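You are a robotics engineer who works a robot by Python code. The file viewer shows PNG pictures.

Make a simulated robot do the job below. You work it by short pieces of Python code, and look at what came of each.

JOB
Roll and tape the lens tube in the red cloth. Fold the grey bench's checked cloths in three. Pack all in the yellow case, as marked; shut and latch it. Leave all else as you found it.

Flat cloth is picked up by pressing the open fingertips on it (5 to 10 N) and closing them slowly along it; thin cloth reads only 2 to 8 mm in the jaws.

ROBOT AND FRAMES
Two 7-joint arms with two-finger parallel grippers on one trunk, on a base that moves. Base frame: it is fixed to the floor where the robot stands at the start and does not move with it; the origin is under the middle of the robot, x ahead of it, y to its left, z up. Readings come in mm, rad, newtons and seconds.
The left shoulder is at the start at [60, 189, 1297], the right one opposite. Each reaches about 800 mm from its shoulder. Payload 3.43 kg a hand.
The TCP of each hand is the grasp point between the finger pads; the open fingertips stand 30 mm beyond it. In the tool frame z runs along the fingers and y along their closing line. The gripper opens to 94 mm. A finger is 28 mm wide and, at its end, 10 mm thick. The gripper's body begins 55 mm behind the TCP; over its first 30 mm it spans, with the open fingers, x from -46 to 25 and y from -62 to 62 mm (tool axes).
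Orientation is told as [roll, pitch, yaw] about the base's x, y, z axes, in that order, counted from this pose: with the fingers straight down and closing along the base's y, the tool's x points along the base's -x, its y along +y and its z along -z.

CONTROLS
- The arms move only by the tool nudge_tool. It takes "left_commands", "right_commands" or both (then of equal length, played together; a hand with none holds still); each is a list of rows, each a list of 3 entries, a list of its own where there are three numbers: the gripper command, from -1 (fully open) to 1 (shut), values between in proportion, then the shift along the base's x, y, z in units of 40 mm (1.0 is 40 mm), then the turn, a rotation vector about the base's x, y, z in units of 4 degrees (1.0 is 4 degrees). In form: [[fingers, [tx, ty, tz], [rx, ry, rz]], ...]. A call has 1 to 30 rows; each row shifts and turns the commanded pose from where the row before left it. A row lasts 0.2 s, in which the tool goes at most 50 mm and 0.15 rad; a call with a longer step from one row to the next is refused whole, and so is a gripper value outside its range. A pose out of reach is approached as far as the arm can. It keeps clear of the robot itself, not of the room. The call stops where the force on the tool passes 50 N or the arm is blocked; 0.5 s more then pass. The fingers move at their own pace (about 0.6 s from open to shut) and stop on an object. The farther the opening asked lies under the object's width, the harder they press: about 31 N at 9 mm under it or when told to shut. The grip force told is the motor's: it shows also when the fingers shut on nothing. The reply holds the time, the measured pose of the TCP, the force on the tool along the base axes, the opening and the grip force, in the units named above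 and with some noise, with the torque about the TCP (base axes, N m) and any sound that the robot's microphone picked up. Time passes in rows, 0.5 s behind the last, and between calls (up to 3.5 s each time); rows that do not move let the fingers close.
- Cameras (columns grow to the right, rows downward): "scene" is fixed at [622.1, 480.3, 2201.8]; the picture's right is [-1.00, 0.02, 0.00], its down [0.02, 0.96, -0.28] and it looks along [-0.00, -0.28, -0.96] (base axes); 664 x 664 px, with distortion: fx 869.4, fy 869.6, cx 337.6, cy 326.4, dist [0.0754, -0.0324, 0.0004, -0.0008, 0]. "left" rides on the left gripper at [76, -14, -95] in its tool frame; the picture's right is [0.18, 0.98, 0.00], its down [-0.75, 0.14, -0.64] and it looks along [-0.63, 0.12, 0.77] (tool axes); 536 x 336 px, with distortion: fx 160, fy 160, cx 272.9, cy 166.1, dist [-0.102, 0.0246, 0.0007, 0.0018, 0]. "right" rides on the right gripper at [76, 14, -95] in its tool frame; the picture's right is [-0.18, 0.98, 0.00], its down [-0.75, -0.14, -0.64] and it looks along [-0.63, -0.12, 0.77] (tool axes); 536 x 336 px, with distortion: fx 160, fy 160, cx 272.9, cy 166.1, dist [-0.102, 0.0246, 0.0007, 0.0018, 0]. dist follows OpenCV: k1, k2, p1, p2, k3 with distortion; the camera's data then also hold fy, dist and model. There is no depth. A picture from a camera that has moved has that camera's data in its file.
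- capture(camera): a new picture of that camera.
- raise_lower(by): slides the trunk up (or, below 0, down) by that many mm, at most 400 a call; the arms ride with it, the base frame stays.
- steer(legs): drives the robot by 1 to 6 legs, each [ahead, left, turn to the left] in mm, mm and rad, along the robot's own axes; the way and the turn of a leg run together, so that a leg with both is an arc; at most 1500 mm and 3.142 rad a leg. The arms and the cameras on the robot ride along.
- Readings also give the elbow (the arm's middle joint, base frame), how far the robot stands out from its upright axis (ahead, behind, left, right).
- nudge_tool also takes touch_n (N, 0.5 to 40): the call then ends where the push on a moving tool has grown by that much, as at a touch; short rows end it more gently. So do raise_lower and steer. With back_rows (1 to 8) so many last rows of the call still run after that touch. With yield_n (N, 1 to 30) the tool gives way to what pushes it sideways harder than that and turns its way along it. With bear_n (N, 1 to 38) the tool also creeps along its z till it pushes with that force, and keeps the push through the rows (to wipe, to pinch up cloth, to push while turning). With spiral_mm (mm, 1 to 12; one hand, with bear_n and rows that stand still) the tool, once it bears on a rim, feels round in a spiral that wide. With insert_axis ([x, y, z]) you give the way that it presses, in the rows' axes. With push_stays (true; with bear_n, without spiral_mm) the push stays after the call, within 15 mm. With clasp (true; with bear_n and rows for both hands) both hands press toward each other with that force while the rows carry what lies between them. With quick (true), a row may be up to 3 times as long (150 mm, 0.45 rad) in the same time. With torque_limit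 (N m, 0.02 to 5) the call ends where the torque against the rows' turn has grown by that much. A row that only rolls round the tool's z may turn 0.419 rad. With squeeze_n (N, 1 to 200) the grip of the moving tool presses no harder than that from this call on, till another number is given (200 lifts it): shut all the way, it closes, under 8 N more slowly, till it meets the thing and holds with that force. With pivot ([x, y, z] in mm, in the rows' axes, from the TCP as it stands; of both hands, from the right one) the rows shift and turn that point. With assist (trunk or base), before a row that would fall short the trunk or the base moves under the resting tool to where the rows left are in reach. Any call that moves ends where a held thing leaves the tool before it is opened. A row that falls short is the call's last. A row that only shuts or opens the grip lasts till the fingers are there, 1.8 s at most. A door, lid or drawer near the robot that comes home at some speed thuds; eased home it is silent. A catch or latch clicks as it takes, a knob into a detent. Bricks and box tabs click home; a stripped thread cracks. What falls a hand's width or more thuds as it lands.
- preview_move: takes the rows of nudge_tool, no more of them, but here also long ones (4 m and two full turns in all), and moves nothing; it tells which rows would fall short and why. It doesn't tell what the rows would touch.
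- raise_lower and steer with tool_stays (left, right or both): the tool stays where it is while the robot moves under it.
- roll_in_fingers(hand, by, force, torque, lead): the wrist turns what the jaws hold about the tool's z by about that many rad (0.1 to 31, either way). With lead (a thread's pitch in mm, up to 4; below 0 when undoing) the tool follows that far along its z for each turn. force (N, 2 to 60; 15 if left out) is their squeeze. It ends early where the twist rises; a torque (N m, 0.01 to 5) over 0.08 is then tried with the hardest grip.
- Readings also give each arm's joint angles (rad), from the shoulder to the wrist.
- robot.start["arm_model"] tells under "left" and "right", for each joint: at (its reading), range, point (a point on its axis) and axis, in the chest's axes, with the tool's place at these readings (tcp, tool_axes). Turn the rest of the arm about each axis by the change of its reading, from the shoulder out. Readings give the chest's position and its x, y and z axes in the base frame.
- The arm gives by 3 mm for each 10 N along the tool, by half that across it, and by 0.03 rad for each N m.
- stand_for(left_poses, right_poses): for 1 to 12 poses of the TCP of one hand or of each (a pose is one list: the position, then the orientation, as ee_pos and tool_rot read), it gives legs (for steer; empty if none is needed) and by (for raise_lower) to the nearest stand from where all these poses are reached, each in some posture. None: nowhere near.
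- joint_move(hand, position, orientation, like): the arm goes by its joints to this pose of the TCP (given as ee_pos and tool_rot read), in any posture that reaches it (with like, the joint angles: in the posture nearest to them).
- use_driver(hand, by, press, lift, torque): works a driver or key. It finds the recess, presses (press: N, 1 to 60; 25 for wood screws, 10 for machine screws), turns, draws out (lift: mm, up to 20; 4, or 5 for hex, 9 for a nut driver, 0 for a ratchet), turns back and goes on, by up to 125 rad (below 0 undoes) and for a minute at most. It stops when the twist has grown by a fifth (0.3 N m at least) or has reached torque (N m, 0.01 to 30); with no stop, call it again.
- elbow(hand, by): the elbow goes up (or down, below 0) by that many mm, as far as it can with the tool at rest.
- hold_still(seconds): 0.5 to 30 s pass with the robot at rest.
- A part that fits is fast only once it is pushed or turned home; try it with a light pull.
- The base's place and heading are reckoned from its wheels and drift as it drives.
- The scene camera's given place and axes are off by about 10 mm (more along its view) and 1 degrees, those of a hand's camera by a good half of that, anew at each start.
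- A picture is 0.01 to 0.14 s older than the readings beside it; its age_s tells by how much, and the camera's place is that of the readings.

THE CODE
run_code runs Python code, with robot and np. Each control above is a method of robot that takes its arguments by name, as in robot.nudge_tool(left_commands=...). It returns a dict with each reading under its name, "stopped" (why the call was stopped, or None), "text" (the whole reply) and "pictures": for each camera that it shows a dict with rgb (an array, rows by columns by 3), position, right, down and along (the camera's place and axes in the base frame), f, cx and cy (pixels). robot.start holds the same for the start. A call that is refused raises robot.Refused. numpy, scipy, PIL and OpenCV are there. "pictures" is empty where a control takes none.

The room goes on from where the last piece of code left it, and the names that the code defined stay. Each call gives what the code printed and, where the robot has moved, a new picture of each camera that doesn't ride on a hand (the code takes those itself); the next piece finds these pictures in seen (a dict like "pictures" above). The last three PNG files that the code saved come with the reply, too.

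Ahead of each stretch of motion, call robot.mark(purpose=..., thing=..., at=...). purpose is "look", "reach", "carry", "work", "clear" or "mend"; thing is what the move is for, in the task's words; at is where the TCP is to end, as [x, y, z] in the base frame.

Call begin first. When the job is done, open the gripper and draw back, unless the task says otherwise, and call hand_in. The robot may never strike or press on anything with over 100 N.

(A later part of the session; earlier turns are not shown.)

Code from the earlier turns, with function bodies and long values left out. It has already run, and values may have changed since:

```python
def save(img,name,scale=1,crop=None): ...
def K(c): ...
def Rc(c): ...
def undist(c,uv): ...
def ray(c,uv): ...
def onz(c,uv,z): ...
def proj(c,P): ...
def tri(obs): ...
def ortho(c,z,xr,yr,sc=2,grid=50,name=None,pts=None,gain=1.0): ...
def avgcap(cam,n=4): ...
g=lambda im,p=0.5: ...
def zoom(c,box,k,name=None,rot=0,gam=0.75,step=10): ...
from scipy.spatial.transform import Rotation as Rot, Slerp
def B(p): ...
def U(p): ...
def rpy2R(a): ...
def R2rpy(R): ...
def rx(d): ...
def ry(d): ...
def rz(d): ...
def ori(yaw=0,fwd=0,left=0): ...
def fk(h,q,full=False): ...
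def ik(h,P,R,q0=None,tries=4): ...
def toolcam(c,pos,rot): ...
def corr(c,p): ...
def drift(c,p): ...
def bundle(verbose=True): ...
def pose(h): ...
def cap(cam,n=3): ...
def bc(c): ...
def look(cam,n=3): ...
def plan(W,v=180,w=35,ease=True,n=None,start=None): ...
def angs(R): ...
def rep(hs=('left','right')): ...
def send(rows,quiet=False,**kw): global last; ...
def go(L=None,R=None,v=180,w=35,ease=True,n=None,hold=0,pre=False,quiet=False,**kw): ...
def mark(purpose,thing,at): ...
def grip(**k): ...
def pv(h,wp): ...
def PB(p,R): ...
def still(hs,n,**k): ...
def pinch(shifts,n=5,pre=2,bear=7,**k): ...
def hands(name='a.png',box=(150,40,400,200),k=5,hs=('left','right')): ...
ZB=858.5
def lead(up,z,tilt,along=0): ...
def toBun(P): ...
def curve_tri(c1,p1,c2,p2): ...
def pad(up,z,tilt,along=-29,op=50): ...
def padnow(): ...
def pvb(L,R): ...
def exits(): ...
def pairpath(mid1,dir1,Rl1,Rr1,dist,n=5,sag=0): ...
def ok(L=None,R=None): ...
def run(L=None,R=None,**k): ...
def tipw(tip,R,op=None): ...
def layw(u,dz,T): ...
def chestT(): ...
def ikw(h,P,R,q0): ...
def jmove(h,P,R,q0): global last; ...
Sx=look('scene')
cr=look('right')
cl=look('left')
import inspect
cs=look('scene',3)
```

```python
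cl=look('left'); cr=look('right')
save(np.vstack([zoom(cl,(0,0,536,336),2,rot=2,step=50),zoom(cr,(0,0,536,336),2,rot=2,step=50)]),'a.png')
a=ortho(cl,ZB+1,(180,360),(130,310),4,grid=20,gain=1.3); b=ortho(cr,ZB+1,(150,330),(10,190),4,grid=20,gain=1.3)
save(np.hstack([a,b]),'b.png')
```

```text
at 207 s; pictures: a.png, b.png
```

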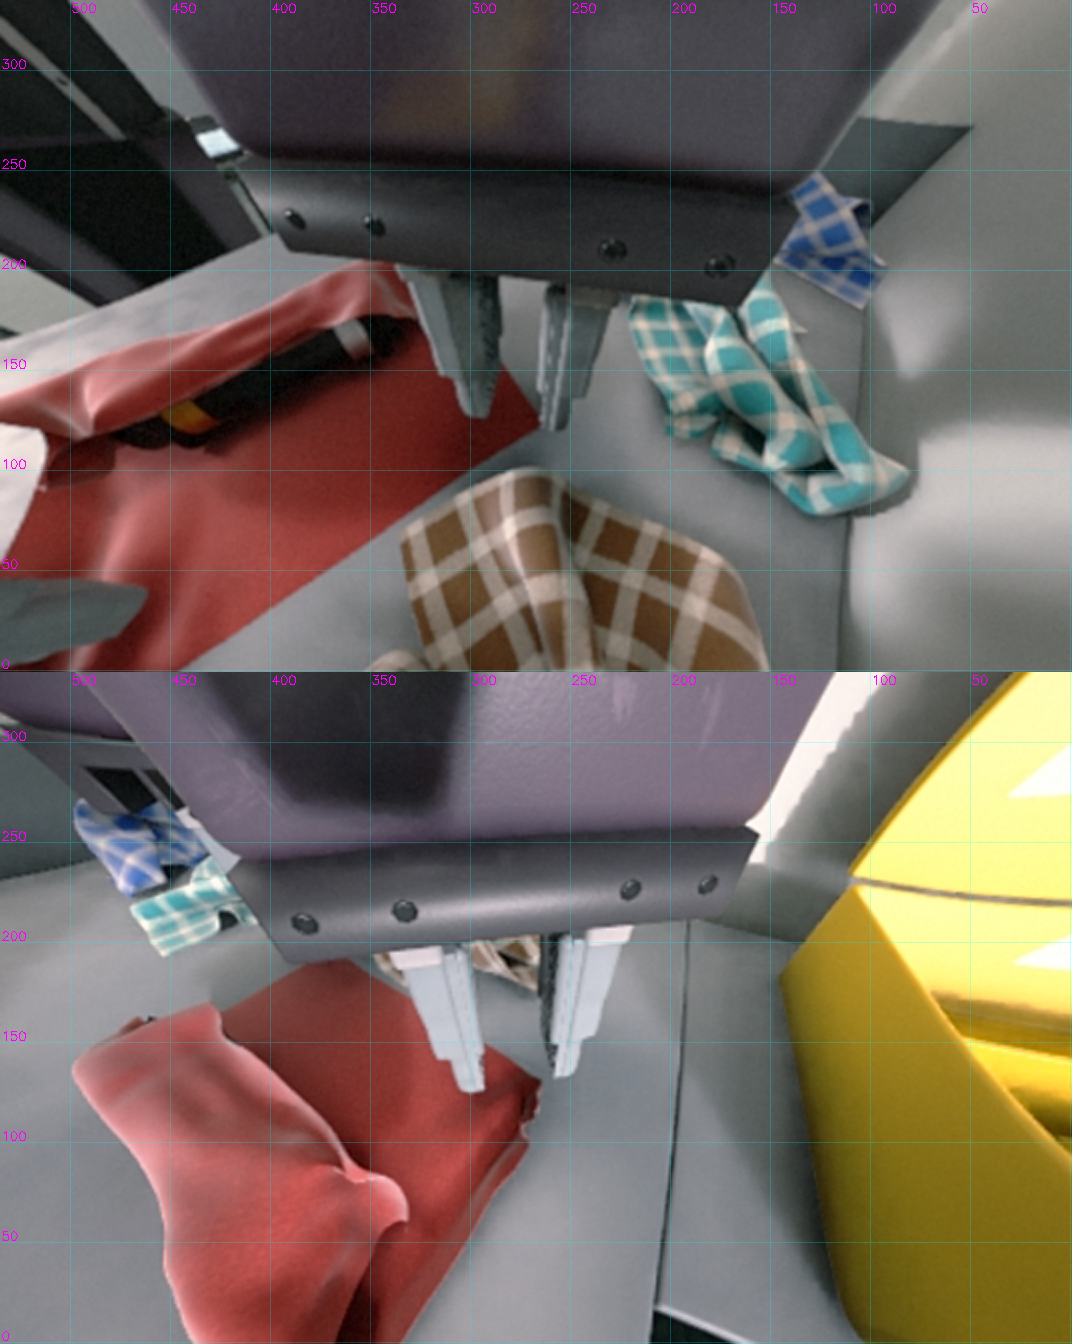

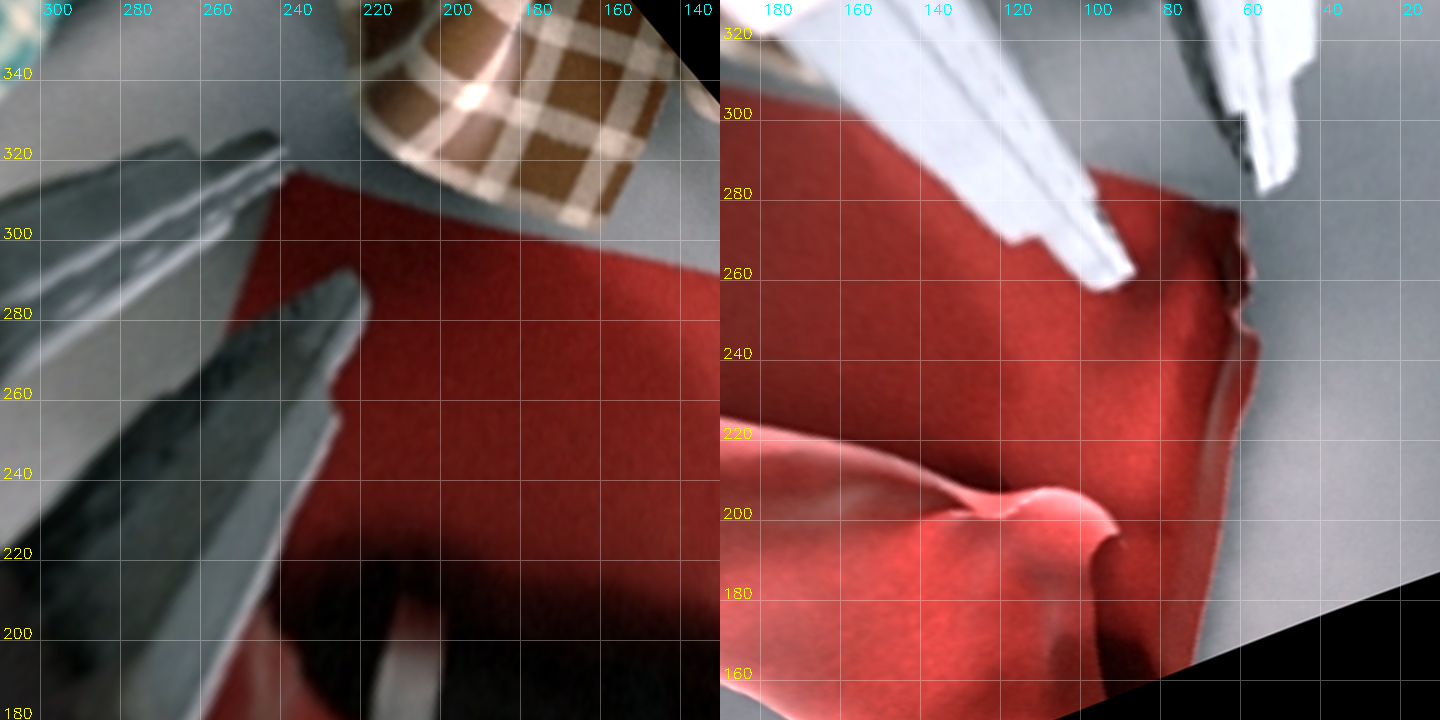

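```python
mark('reach','far corners of the red cloth',(302.5,229,890))
run(L=[((302.5,229,896),ori(118),22),((302.5,229,892),ori(118),22)],R=[((268,75,897),ori(31),25),((268,75,893),ori(31),25)],v=60)
still(['left','right'],3,bear_n=7)
pinch({'left':(0,0,0),'right':(0,0,0)},n=4,pre=1)
cs=hands(box=(170,40,400,220),k=4)
```

```text
left p [302.6 229.  891.5] yaw/fwd/left [ 1.181e+02 -1.000e-01 -3.000e-01] F [ 1. -0.  0.] open 22.3 grip 0.0
right p [267.9  74.6 892.6] yaw/fwd/left [31.  -0.2  0. ] F [0.4 0.2 0. ] open 22.9 grip 0.1
t 208.6 stopped: None [] [("right joints allow a turn about the tool's z of", [3.142, -2.618]), ("left joints allow a turn about the tool's z of", [5.236, -0.698])]
left p [302.4 229.  888.3] yaw/fwd/left [118.1  -0.3  -0.3] F [-0.1  0.  10. ] open 22.3 grip 0.1
right p [267.4  74.9 891.3] yaw/fwd/left [31.   0.2  0.2] F [ 0.3 -0.2  6.9] open 22.9 grip 0.2
t 210.2 stopped: None [] [('left_mean force', [0.44, 0.02, 6.4]), ('right_mean force', [0.45, 0.02, 5.83]), ("left joints allow a turn about the tool's z of", [5.236, -0.698]), ("right joints allow a turn about the tool's z of", [3.142, -2.618])]
left p [301.8 228.4 888.3] yaw/fwd/left [ 1.18e+02 -1.00e-01 -4.00e-01] F [ 0.2 -0.3  7. ] open 0.0 grip 16.5
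right p [267.7  75.3 891.3] yaw/fwd/left [30.8  0.1  0.2] F [0.1 1.9 6.7] open 2.0 grip 25.7
t 216.5 stopped: None [] [('left_mean force', [0.1, -0.56, 7.11]), ('right_mean force', [-0.17, 1.72, 6.96]), ("left joints allow a turn about the tool's z of", [5.236, -0.698]), ("right joints allow a turn about the tool's z of", [3.142, -2.618])]
at 217 s; pictures: scene, a.png
```

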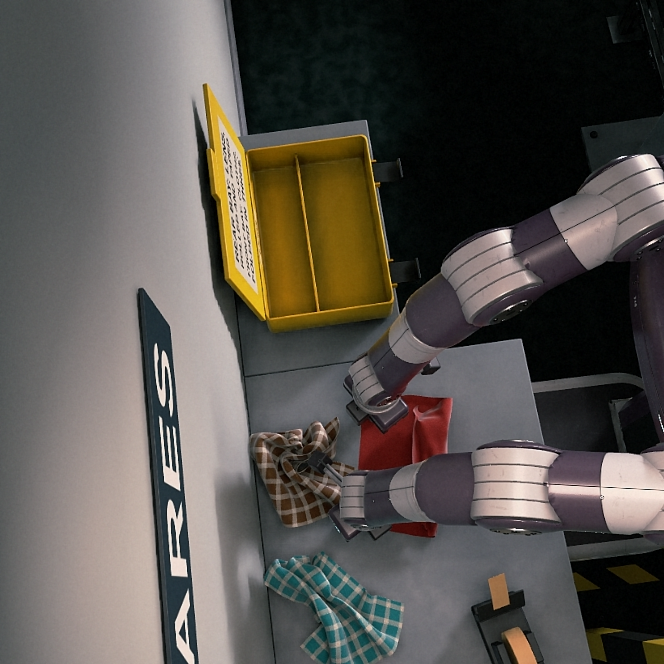

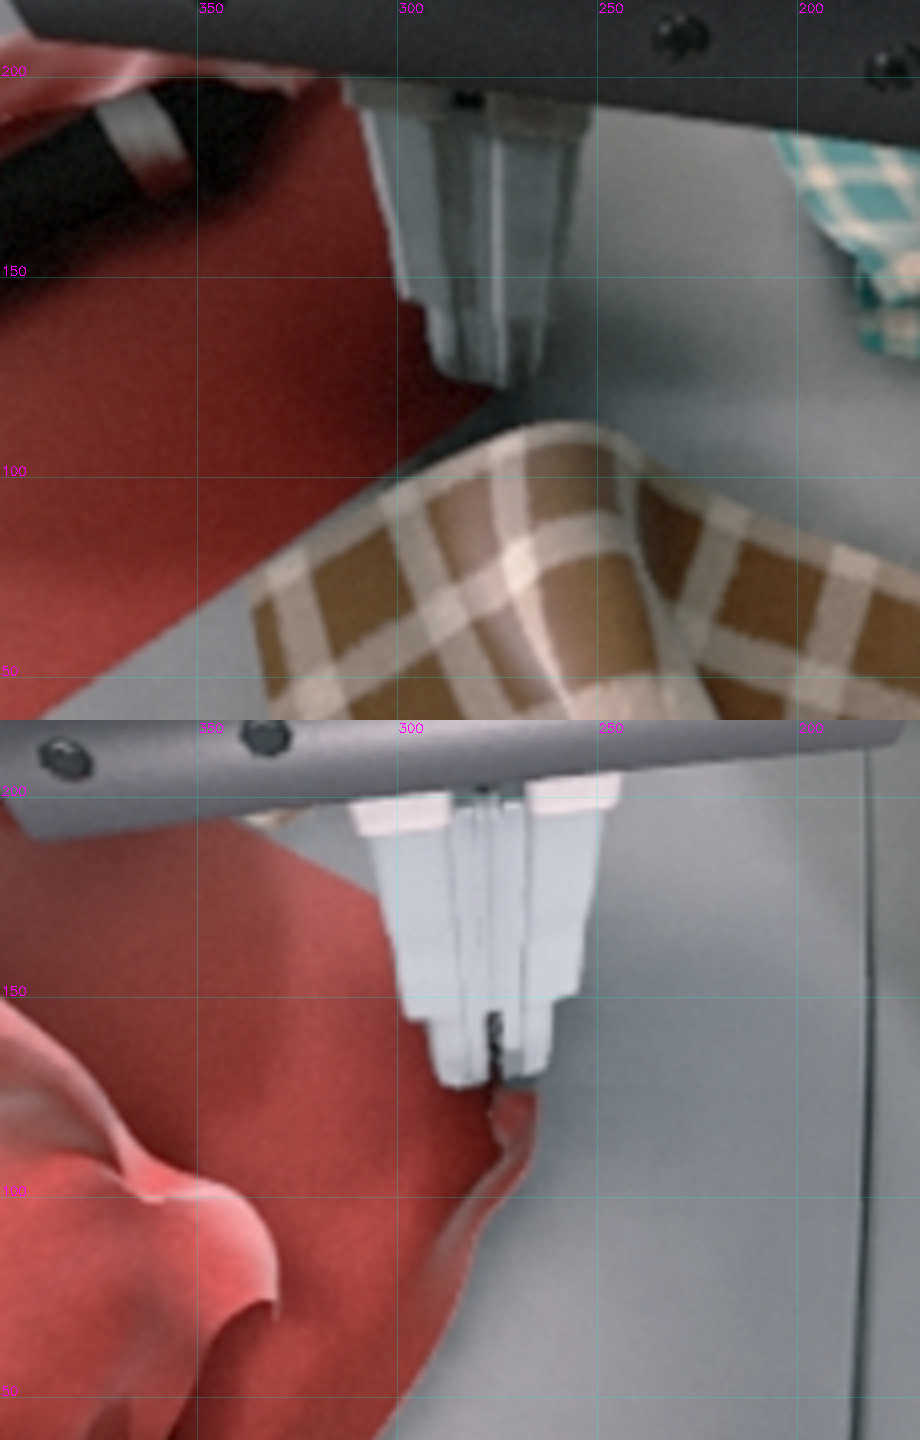

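```python
last=robot.hold_still(seconds=0.5); rep()
cl=look('left',5); cr=look('right',3)
save(np.vstack([zoom(cl,(230,80,330,160),10,rot=2,step=50,gam=0.55),zoom(cr,(230,80,330,160),10,rot=2,step=50)]),'a.png')
a=ortho(cl,ZB+1,(230,360),(160,290),6,grid=20,gain=1.8); b=ortho(cr,ZB+1,(200,330),(10,140),6,grid=20,gain=1.3)
save(np.hstack([a,b]),'b.png')
```

```text
left p [301.8 228.4 888.3] yaw/fwd/left [ 1.18e+02 -1.00e-01 -4.00e-01] F [ 0.3 -0.4  7.1] open 0.0 grip 16.2
right p [267.7  75.3 891.3] yaw/fwd/left [30.8  0.1  0.2] F [0.  1.7 6.5] open 2.0 grip 25.5
t 217.0 stopped: None [] [('left_mean force', [0.2, -0.42, 7.14]), ('right_mean force', [-0.1, 1.82, 6.66])]
at 217 s; pictures: scene, a.png, b.png
```

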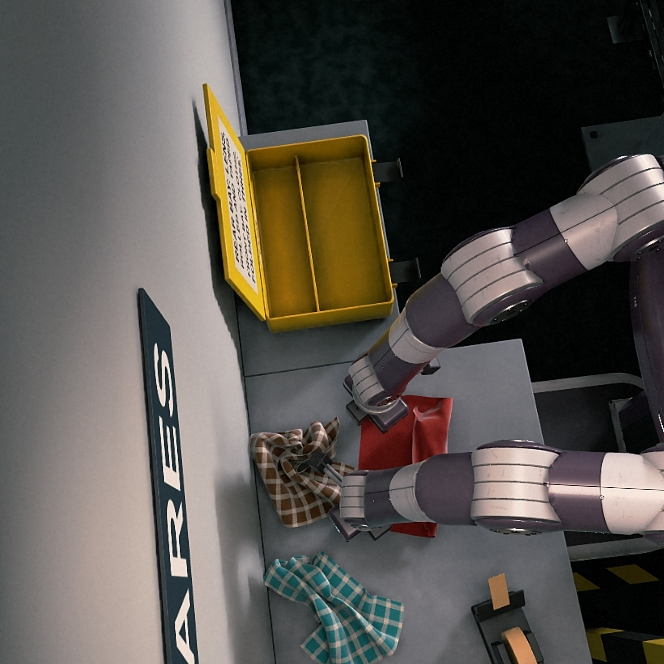

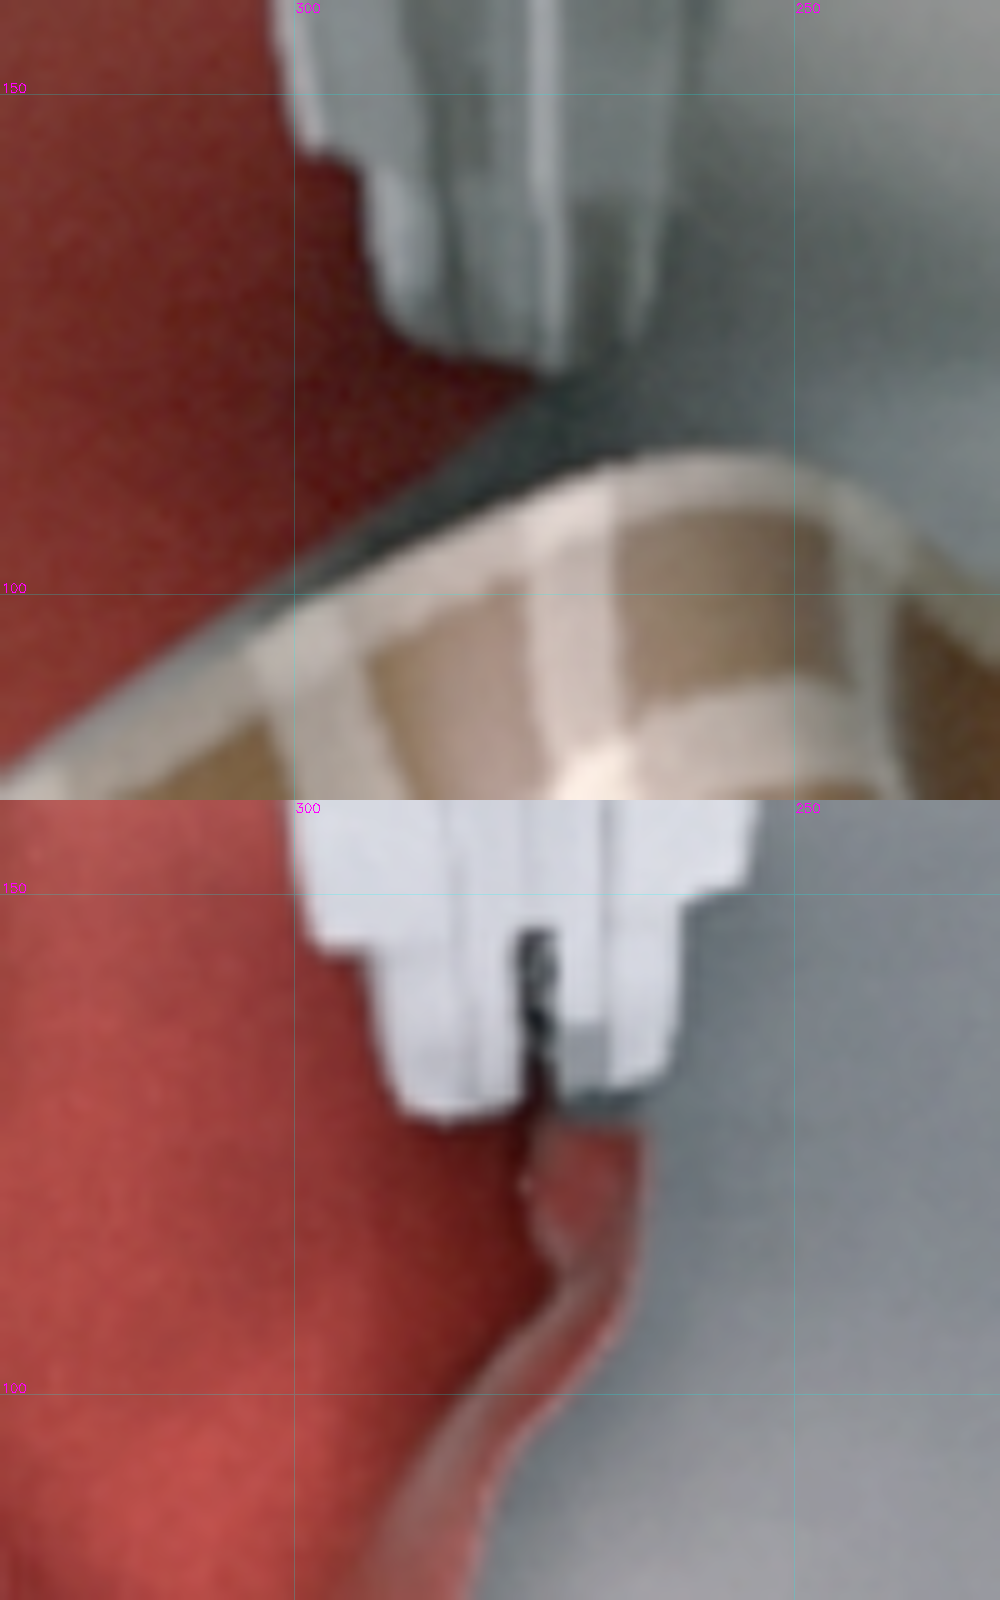

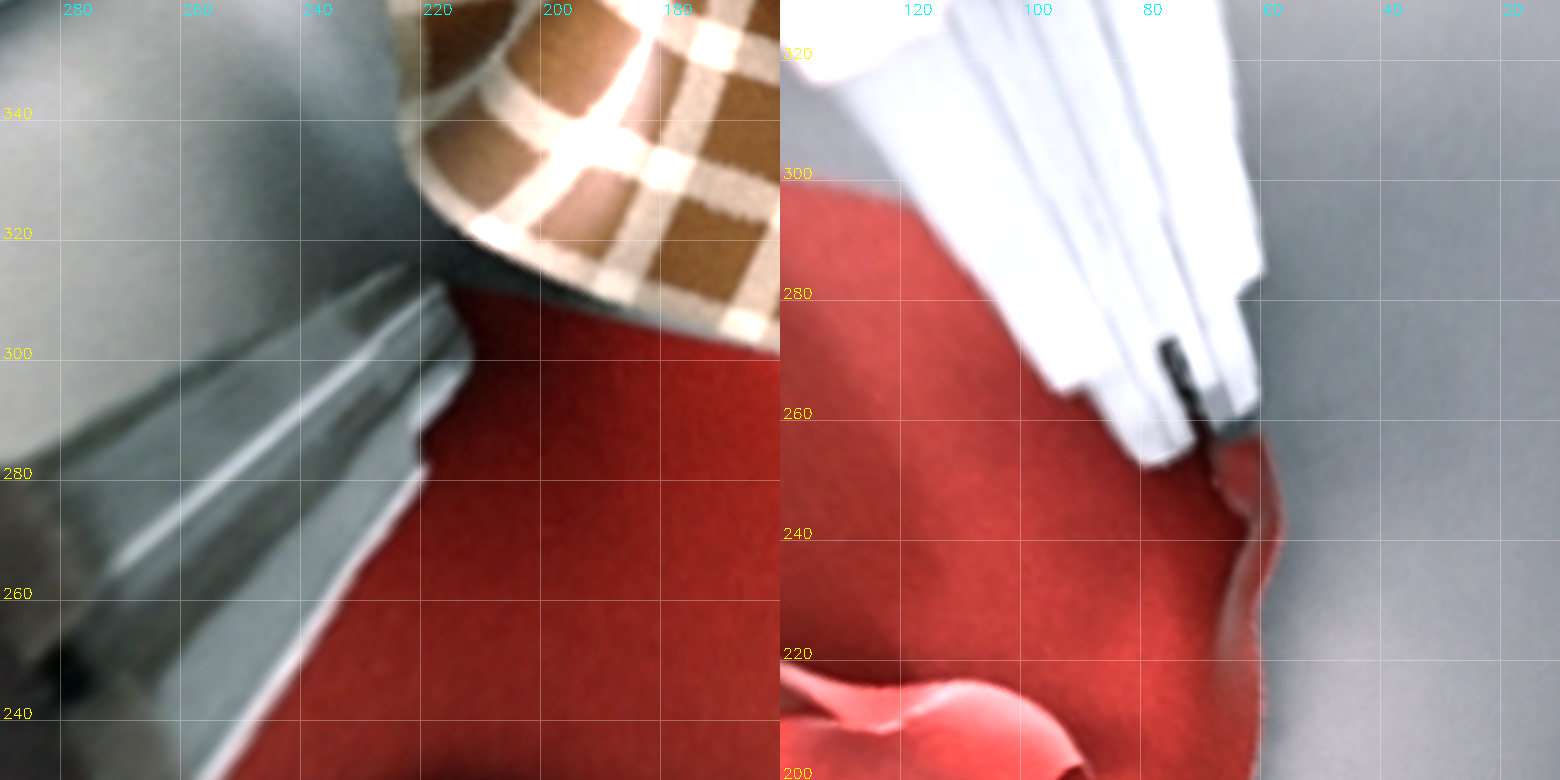

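```python
mark('work','red cloth tail, lift it',(301,228,900))
run(L=[((300.5,228,901),None,0)],R=[((266.5,75.3,901),None,0)],v=50)
cl=look('left',5); cr=look('right',3)
save(np.vstack([zoom(cl,(230,80,330,160),8,rot=2,step=50,gam=0.55),zoom(cr,(230,80,330,160),8,rot=2,step=50)]),'a.png')
a=ortho(cl,ZB+1,(230,360),(160,290),6,grid=20,gain=1.8); b=ortho(cr,ZB+1,(200,330),(10,140),6,grid=20,gain=1.3)
save(np.hstack([a,b]),'b.png')
```

```text
left p [301.7 228.6 898.5] yaw/fwd/left [ 1.179e+02 -1.000e-01 -5.000e-01] F [1.  0.2 0. ] open 0.0 grip 16.1
right p [266.2  74.9 897.1] yaw/fwd/left [30.8  0.   0.2] F [ 0.6  0.5 -0.4] open 2.0 grip 26.4
t 218.1 stopped: None [] [("right joints allow a turn about the tool's z of", [3.142, -2.618]), ("left joints allow a turn about the tool's z of", [5.236, -0.698])]
at 218 s; pictures: scene, a.png, b.png
```

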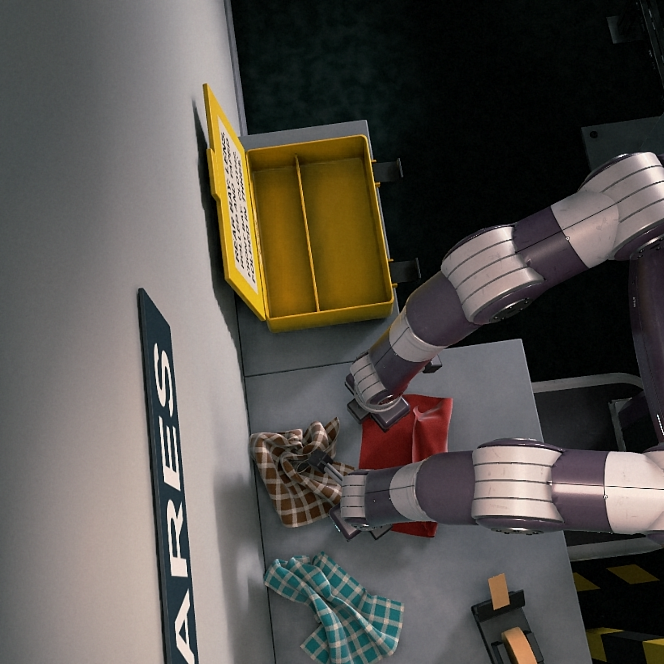

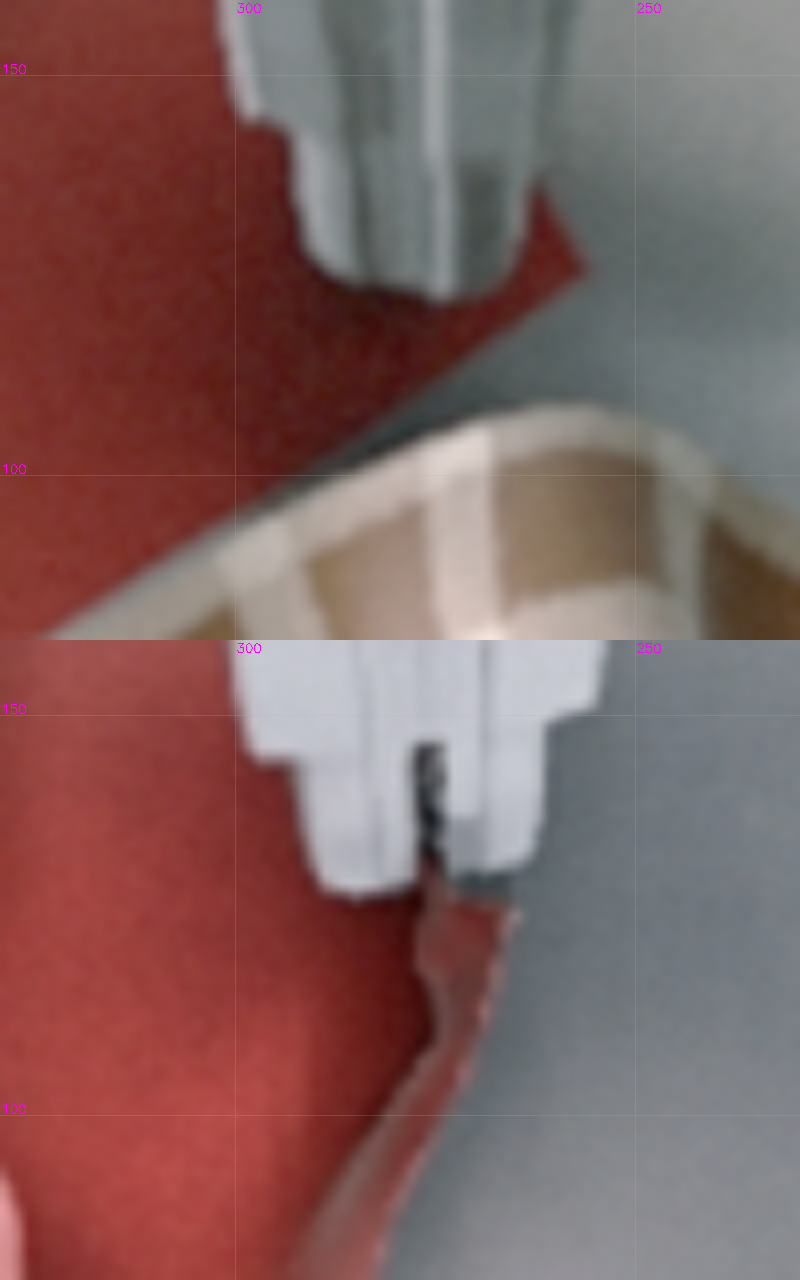

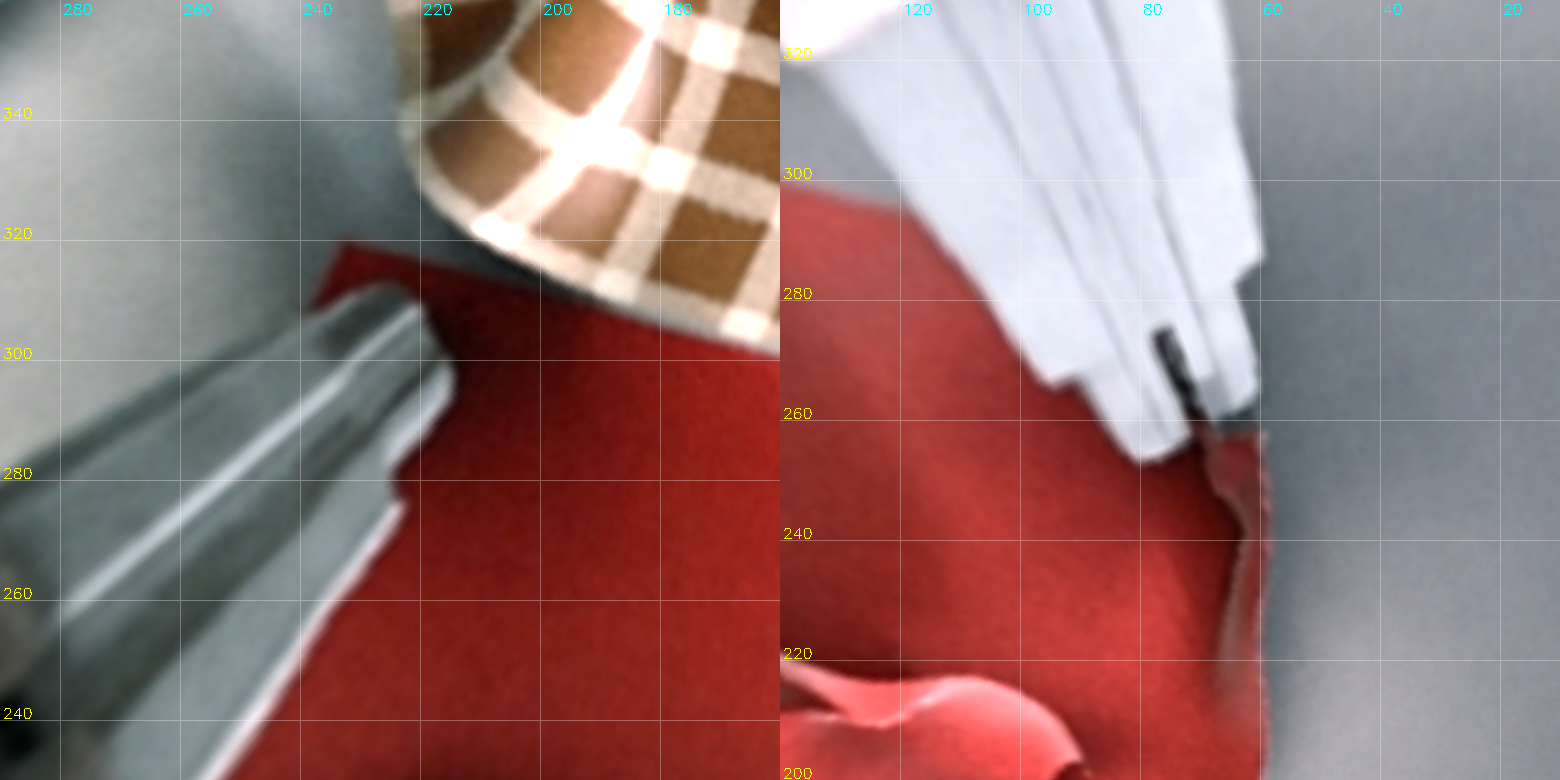

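```python
mark('mend','far left corner of the red cloth',(301,223.5,890))
run(L=[((301.3,224,898.5),ori(117),31),((301.0,223.4,891),ori(117),31)],v=40)
still(['left'],3,bear_n=7)
pinch({'left':(0,0,0)},n=6,pre=1)
cl=look('left',5)
a=ortho(cl,ZB+1,(230,360),(160,290),5,grid=20,gain=1.8)
save(np.hstack([zoom(cl,(230,90,330,155),10,rot=2,step=50,gam=0.55),a]),'b.png')
```

```text
left p [300.6 222.9 891.3] yaw/fwd/left [117.1  -0.3  -0. ] F [ 1.1  0.1 -0.3] open 31.0 grip 0.0
t 219.4 stopped: None [] [("left joints allow a turn about the tool's z of", [5.236, -0.698])]
left p [300.9 223.4 888.2] yaw/fwd/left [ 1.17e+02 -4.00e-01 -1.00e-01] F [-0.3 -0.1  7.5] open 31.1 grip 0.2
t 220.4 stopped: None [] [('left_mean force', [0.54, -0.07, 4.2]), ('right_mean force', [0.33, 0.58, -0.28]), ("left joints allow a turn about the tool's z of", [5.236, -0.698])]
left p [300.1 222.1 888.4] yaw/fwd/left [ 1.172e+02 -1.000e-01  2.000e-01] F [-1.5 -2.9  7.2] open 1.6 grip 29.9
t 223.6 stopped: None [] [('left_mean force', [-0.78, -1.89, 7.07]), ('right_mean force', [0.54, 2.57, -0.37]), ("left joints allow a turn about the tool's z of", [5.236, -0.698])]
at 224 s; pictures: scene, b.png
```

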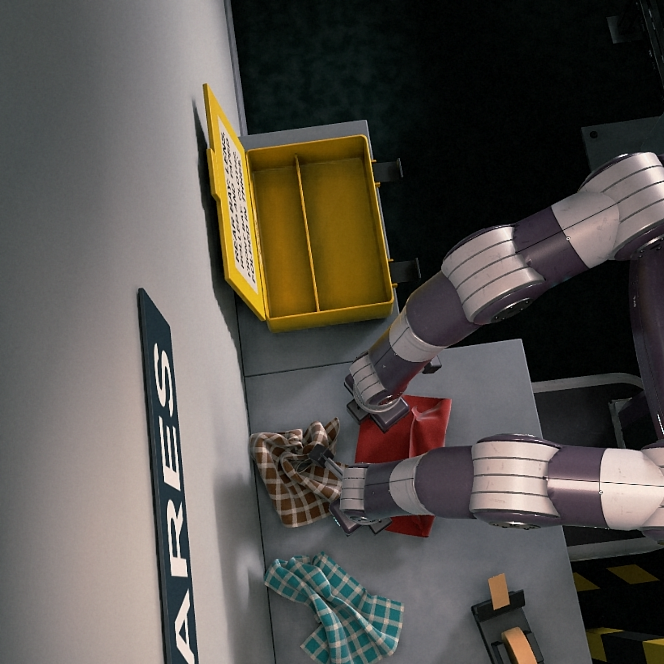

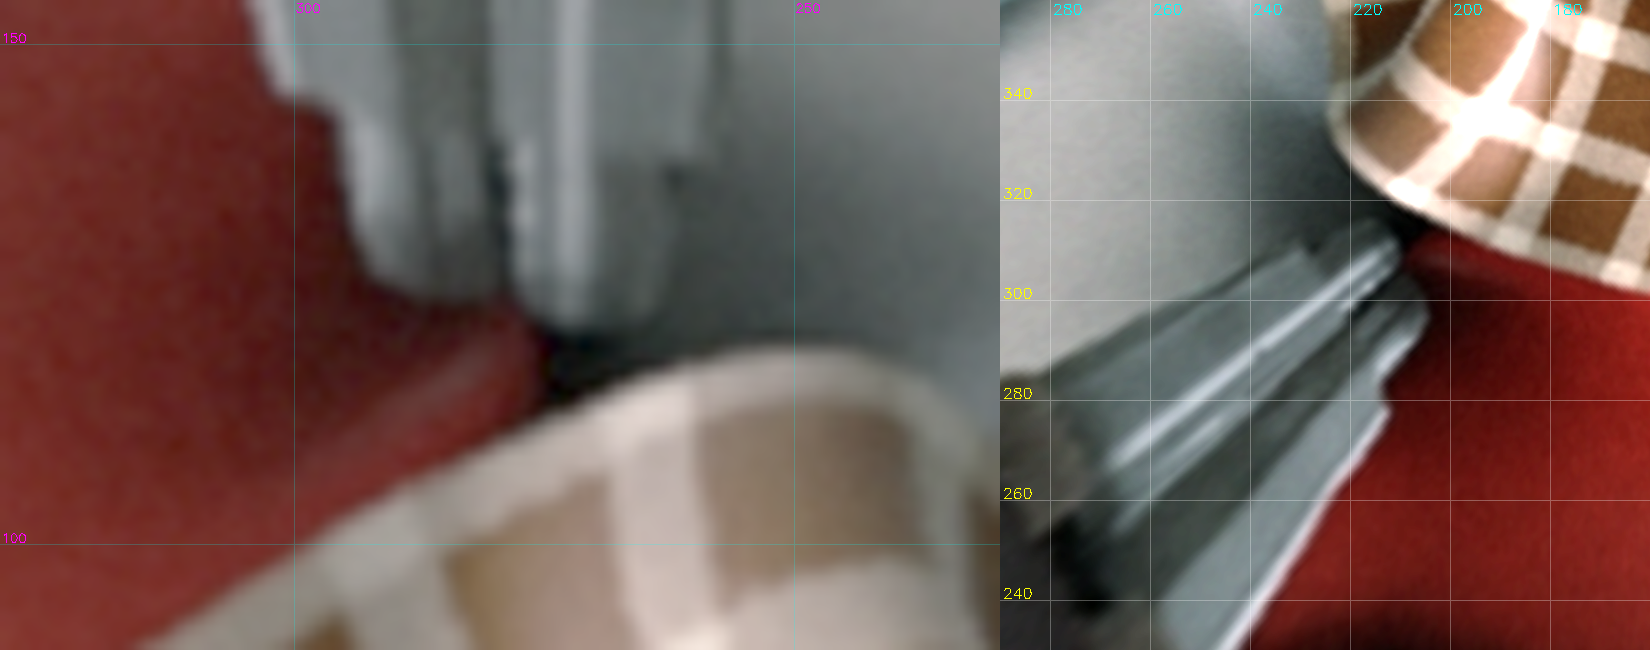

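```python
cs=look('scene',3); cr=look('right',3)
a=ortho(cs,ZB+25,(110,340),(30,300),3,grid=20,gain=1.3); b=ortho(cr,ZB+25,(110,340),(30,300),3,grid=20)
save(np.hstack([a,b]),'a.png')
save(np.vstack([zoom(cl,(236,0,536,230),3,rot=2,step=50,gam=0.6),zoom(cr,(236,0,536,230),3,rot=2,step=50)]),'b.png')
print(last['left_joint_angles'] if 'left_joint_angles' in last else [k for k in last])
```

```text
['stopped', 'text', 'clock', 'left_ee_pos', 'left_tool_rot', 'left_wrist_force', 'left_mean force', 'left_moment', 'left_opening', 'left_grip_force', 'left_joint angles', 'left_elbow', 'right_ee_pos', 'right_tool_rot', 'right_wrist_force', 'right_mean force', 'right_moment', 'right_opening', 'right_grip_force', 'right_joint angles', 'right_elbow', "left joints allow a turn about the tool's z of", 'trunk travel left (down, up)', 'robot x, y, heading', 'stands out', 'chest position', 'chest axes', 'pictures']
at 224 s; pictures: a.png, b.png
```

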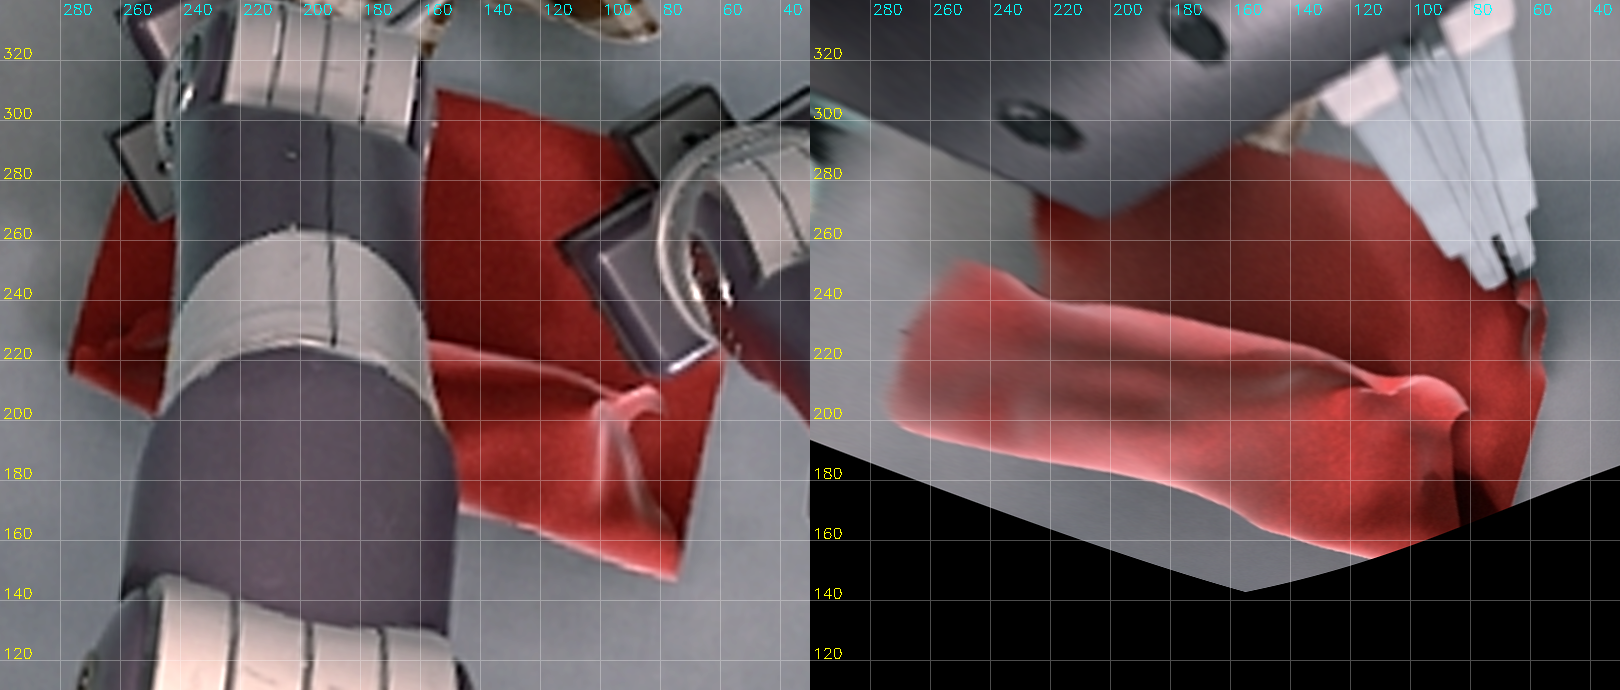

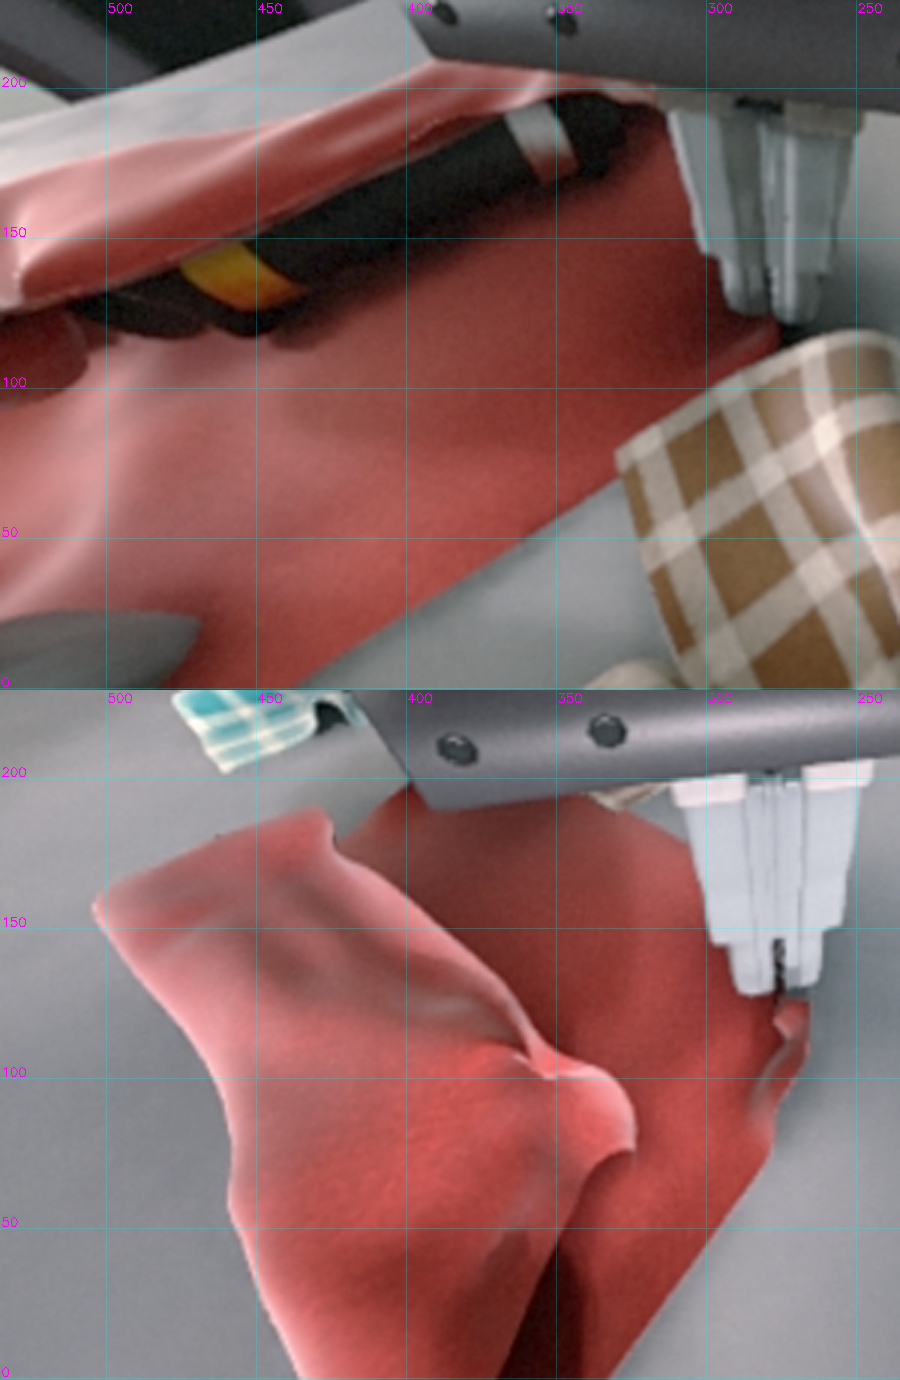

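```python
print(np.round(last['left_joint angles'],2),np.round(last['right_joint angles'],2))
ang=np.radians(15); fv=np.array([np.cos(ang),-np.sin(ang),0]); av=np.array([np.sin(ang),np.cos(ang),0])
pl,_=pose('left'); pr,_=pose('right')
def orif(yaw,tl,fw=0):
    "lean about the bundle's forward axis (tl>0: fingers point to the left)"
    return Rot.from_rotvec(fv*np.radians(tl)).as_matrix()@Rot.from_rotvec(-av*np.radians(fw)).as_matrix()@ori(yaw)
def tl_(f,z,yaw,t,da=-3,op=0): 
    return tipw(np.r_[pl[:2],889.5-30]+fv*(f-80)+av*da+[0,0,z],orif(yaw,-t),op)
def tr_(f,z,yaw,t,da=3,op=0): 
    return tipw(np.r_[pr[:2],890.5-30]+fv*(f-81)+av*da+[0,0,z],orif(yaw,t),op)
Lw=[tl_(73,22,108,3),tl_(56,43,88,9),tl_(36,55,68,11),tl_(14,58,50,11)]
Rw=[tr_(73,24,40,3),tr_(56,43,61,9),tr_(36,55,82,11),tr_(14,58,100,11)]
for w in Lw+Rw: print(w[0].round(1))
print(pvb(Lw,Rw))
```

```text
[-0.21  1.35  0.18  1.16 -0.01  0.45  2.28] [-0.3   1.24  0.27  1.26  0.02  0.36 -0.26]
[292.9 222.5 911.5]
[277.3 229.9 932.1]
[258.3 236.1 943.9]
[237.  241.8 946.9]
[259.3  79.  914.5]
[242.1  80.3 933.1]
[222.5  84.5 944.9]
[201.3  90.2 947.9]
9 every row is in reach
at 224 s; pictures: scene
```

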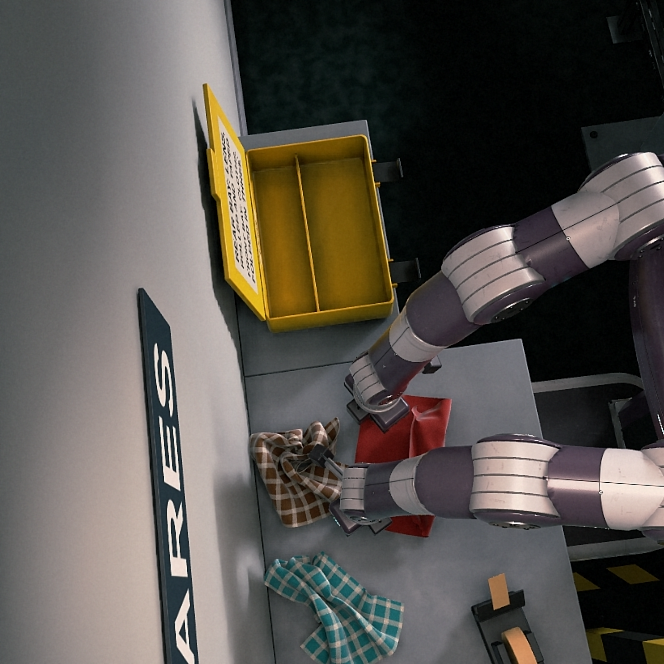

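```python
mark('work','red cloth, roll it over the lens tube',Lw[-1][0])
run(L=Lw,R=Rw,v=55,w=30,hold=2)
print(np.round(last['left_joint angles'],2),np.round(last['right_joint angles'],2))
cl=look('left',3); cr=look('right',3); cs=look('scene',3)
save(np.vstack([zoom(cl,(60,0,536,230),3,rot=2,step=50,gam=0.6),zoom(cr,(0,0,476,230),3,rot=2,step=50)]),'b.png')
ortho(cs,ZB+25,(110,340),(30,300),3,grid=20,gain=1.3,name='a.png')
```

```text
left p [238.4 243.1 944. ] yaw/fwd/left [ 50.   -2.9 -10.5] F [ 0.9 -1.1 -0.2] open 1.6 grip 29.9
right p [201.3  89.7 947.7] yaw/fwd/left [100.2   3.2  10.8] F [0.4 1.1 0.4] open 2.0 grip 25.9
t 227.2 stopped: None [] [('left_mean force', [0.88, -0.79, -0.22]), ('right_mean force', [0.44, 1.14, 0.15]), ("left joints allow a turn about the tool's z of", [3.665, -2.618]), ("right joints allow a turn about the tool's z of", [6.109, -1.222])]
[-0.1   0.95  0.49  1.42  0.55  0.37  0.46] [-0.31  0.64  1.    1.22  0.75  0.24 -2.17]
at 232 s; pictures: scene, b.png, a.png
```

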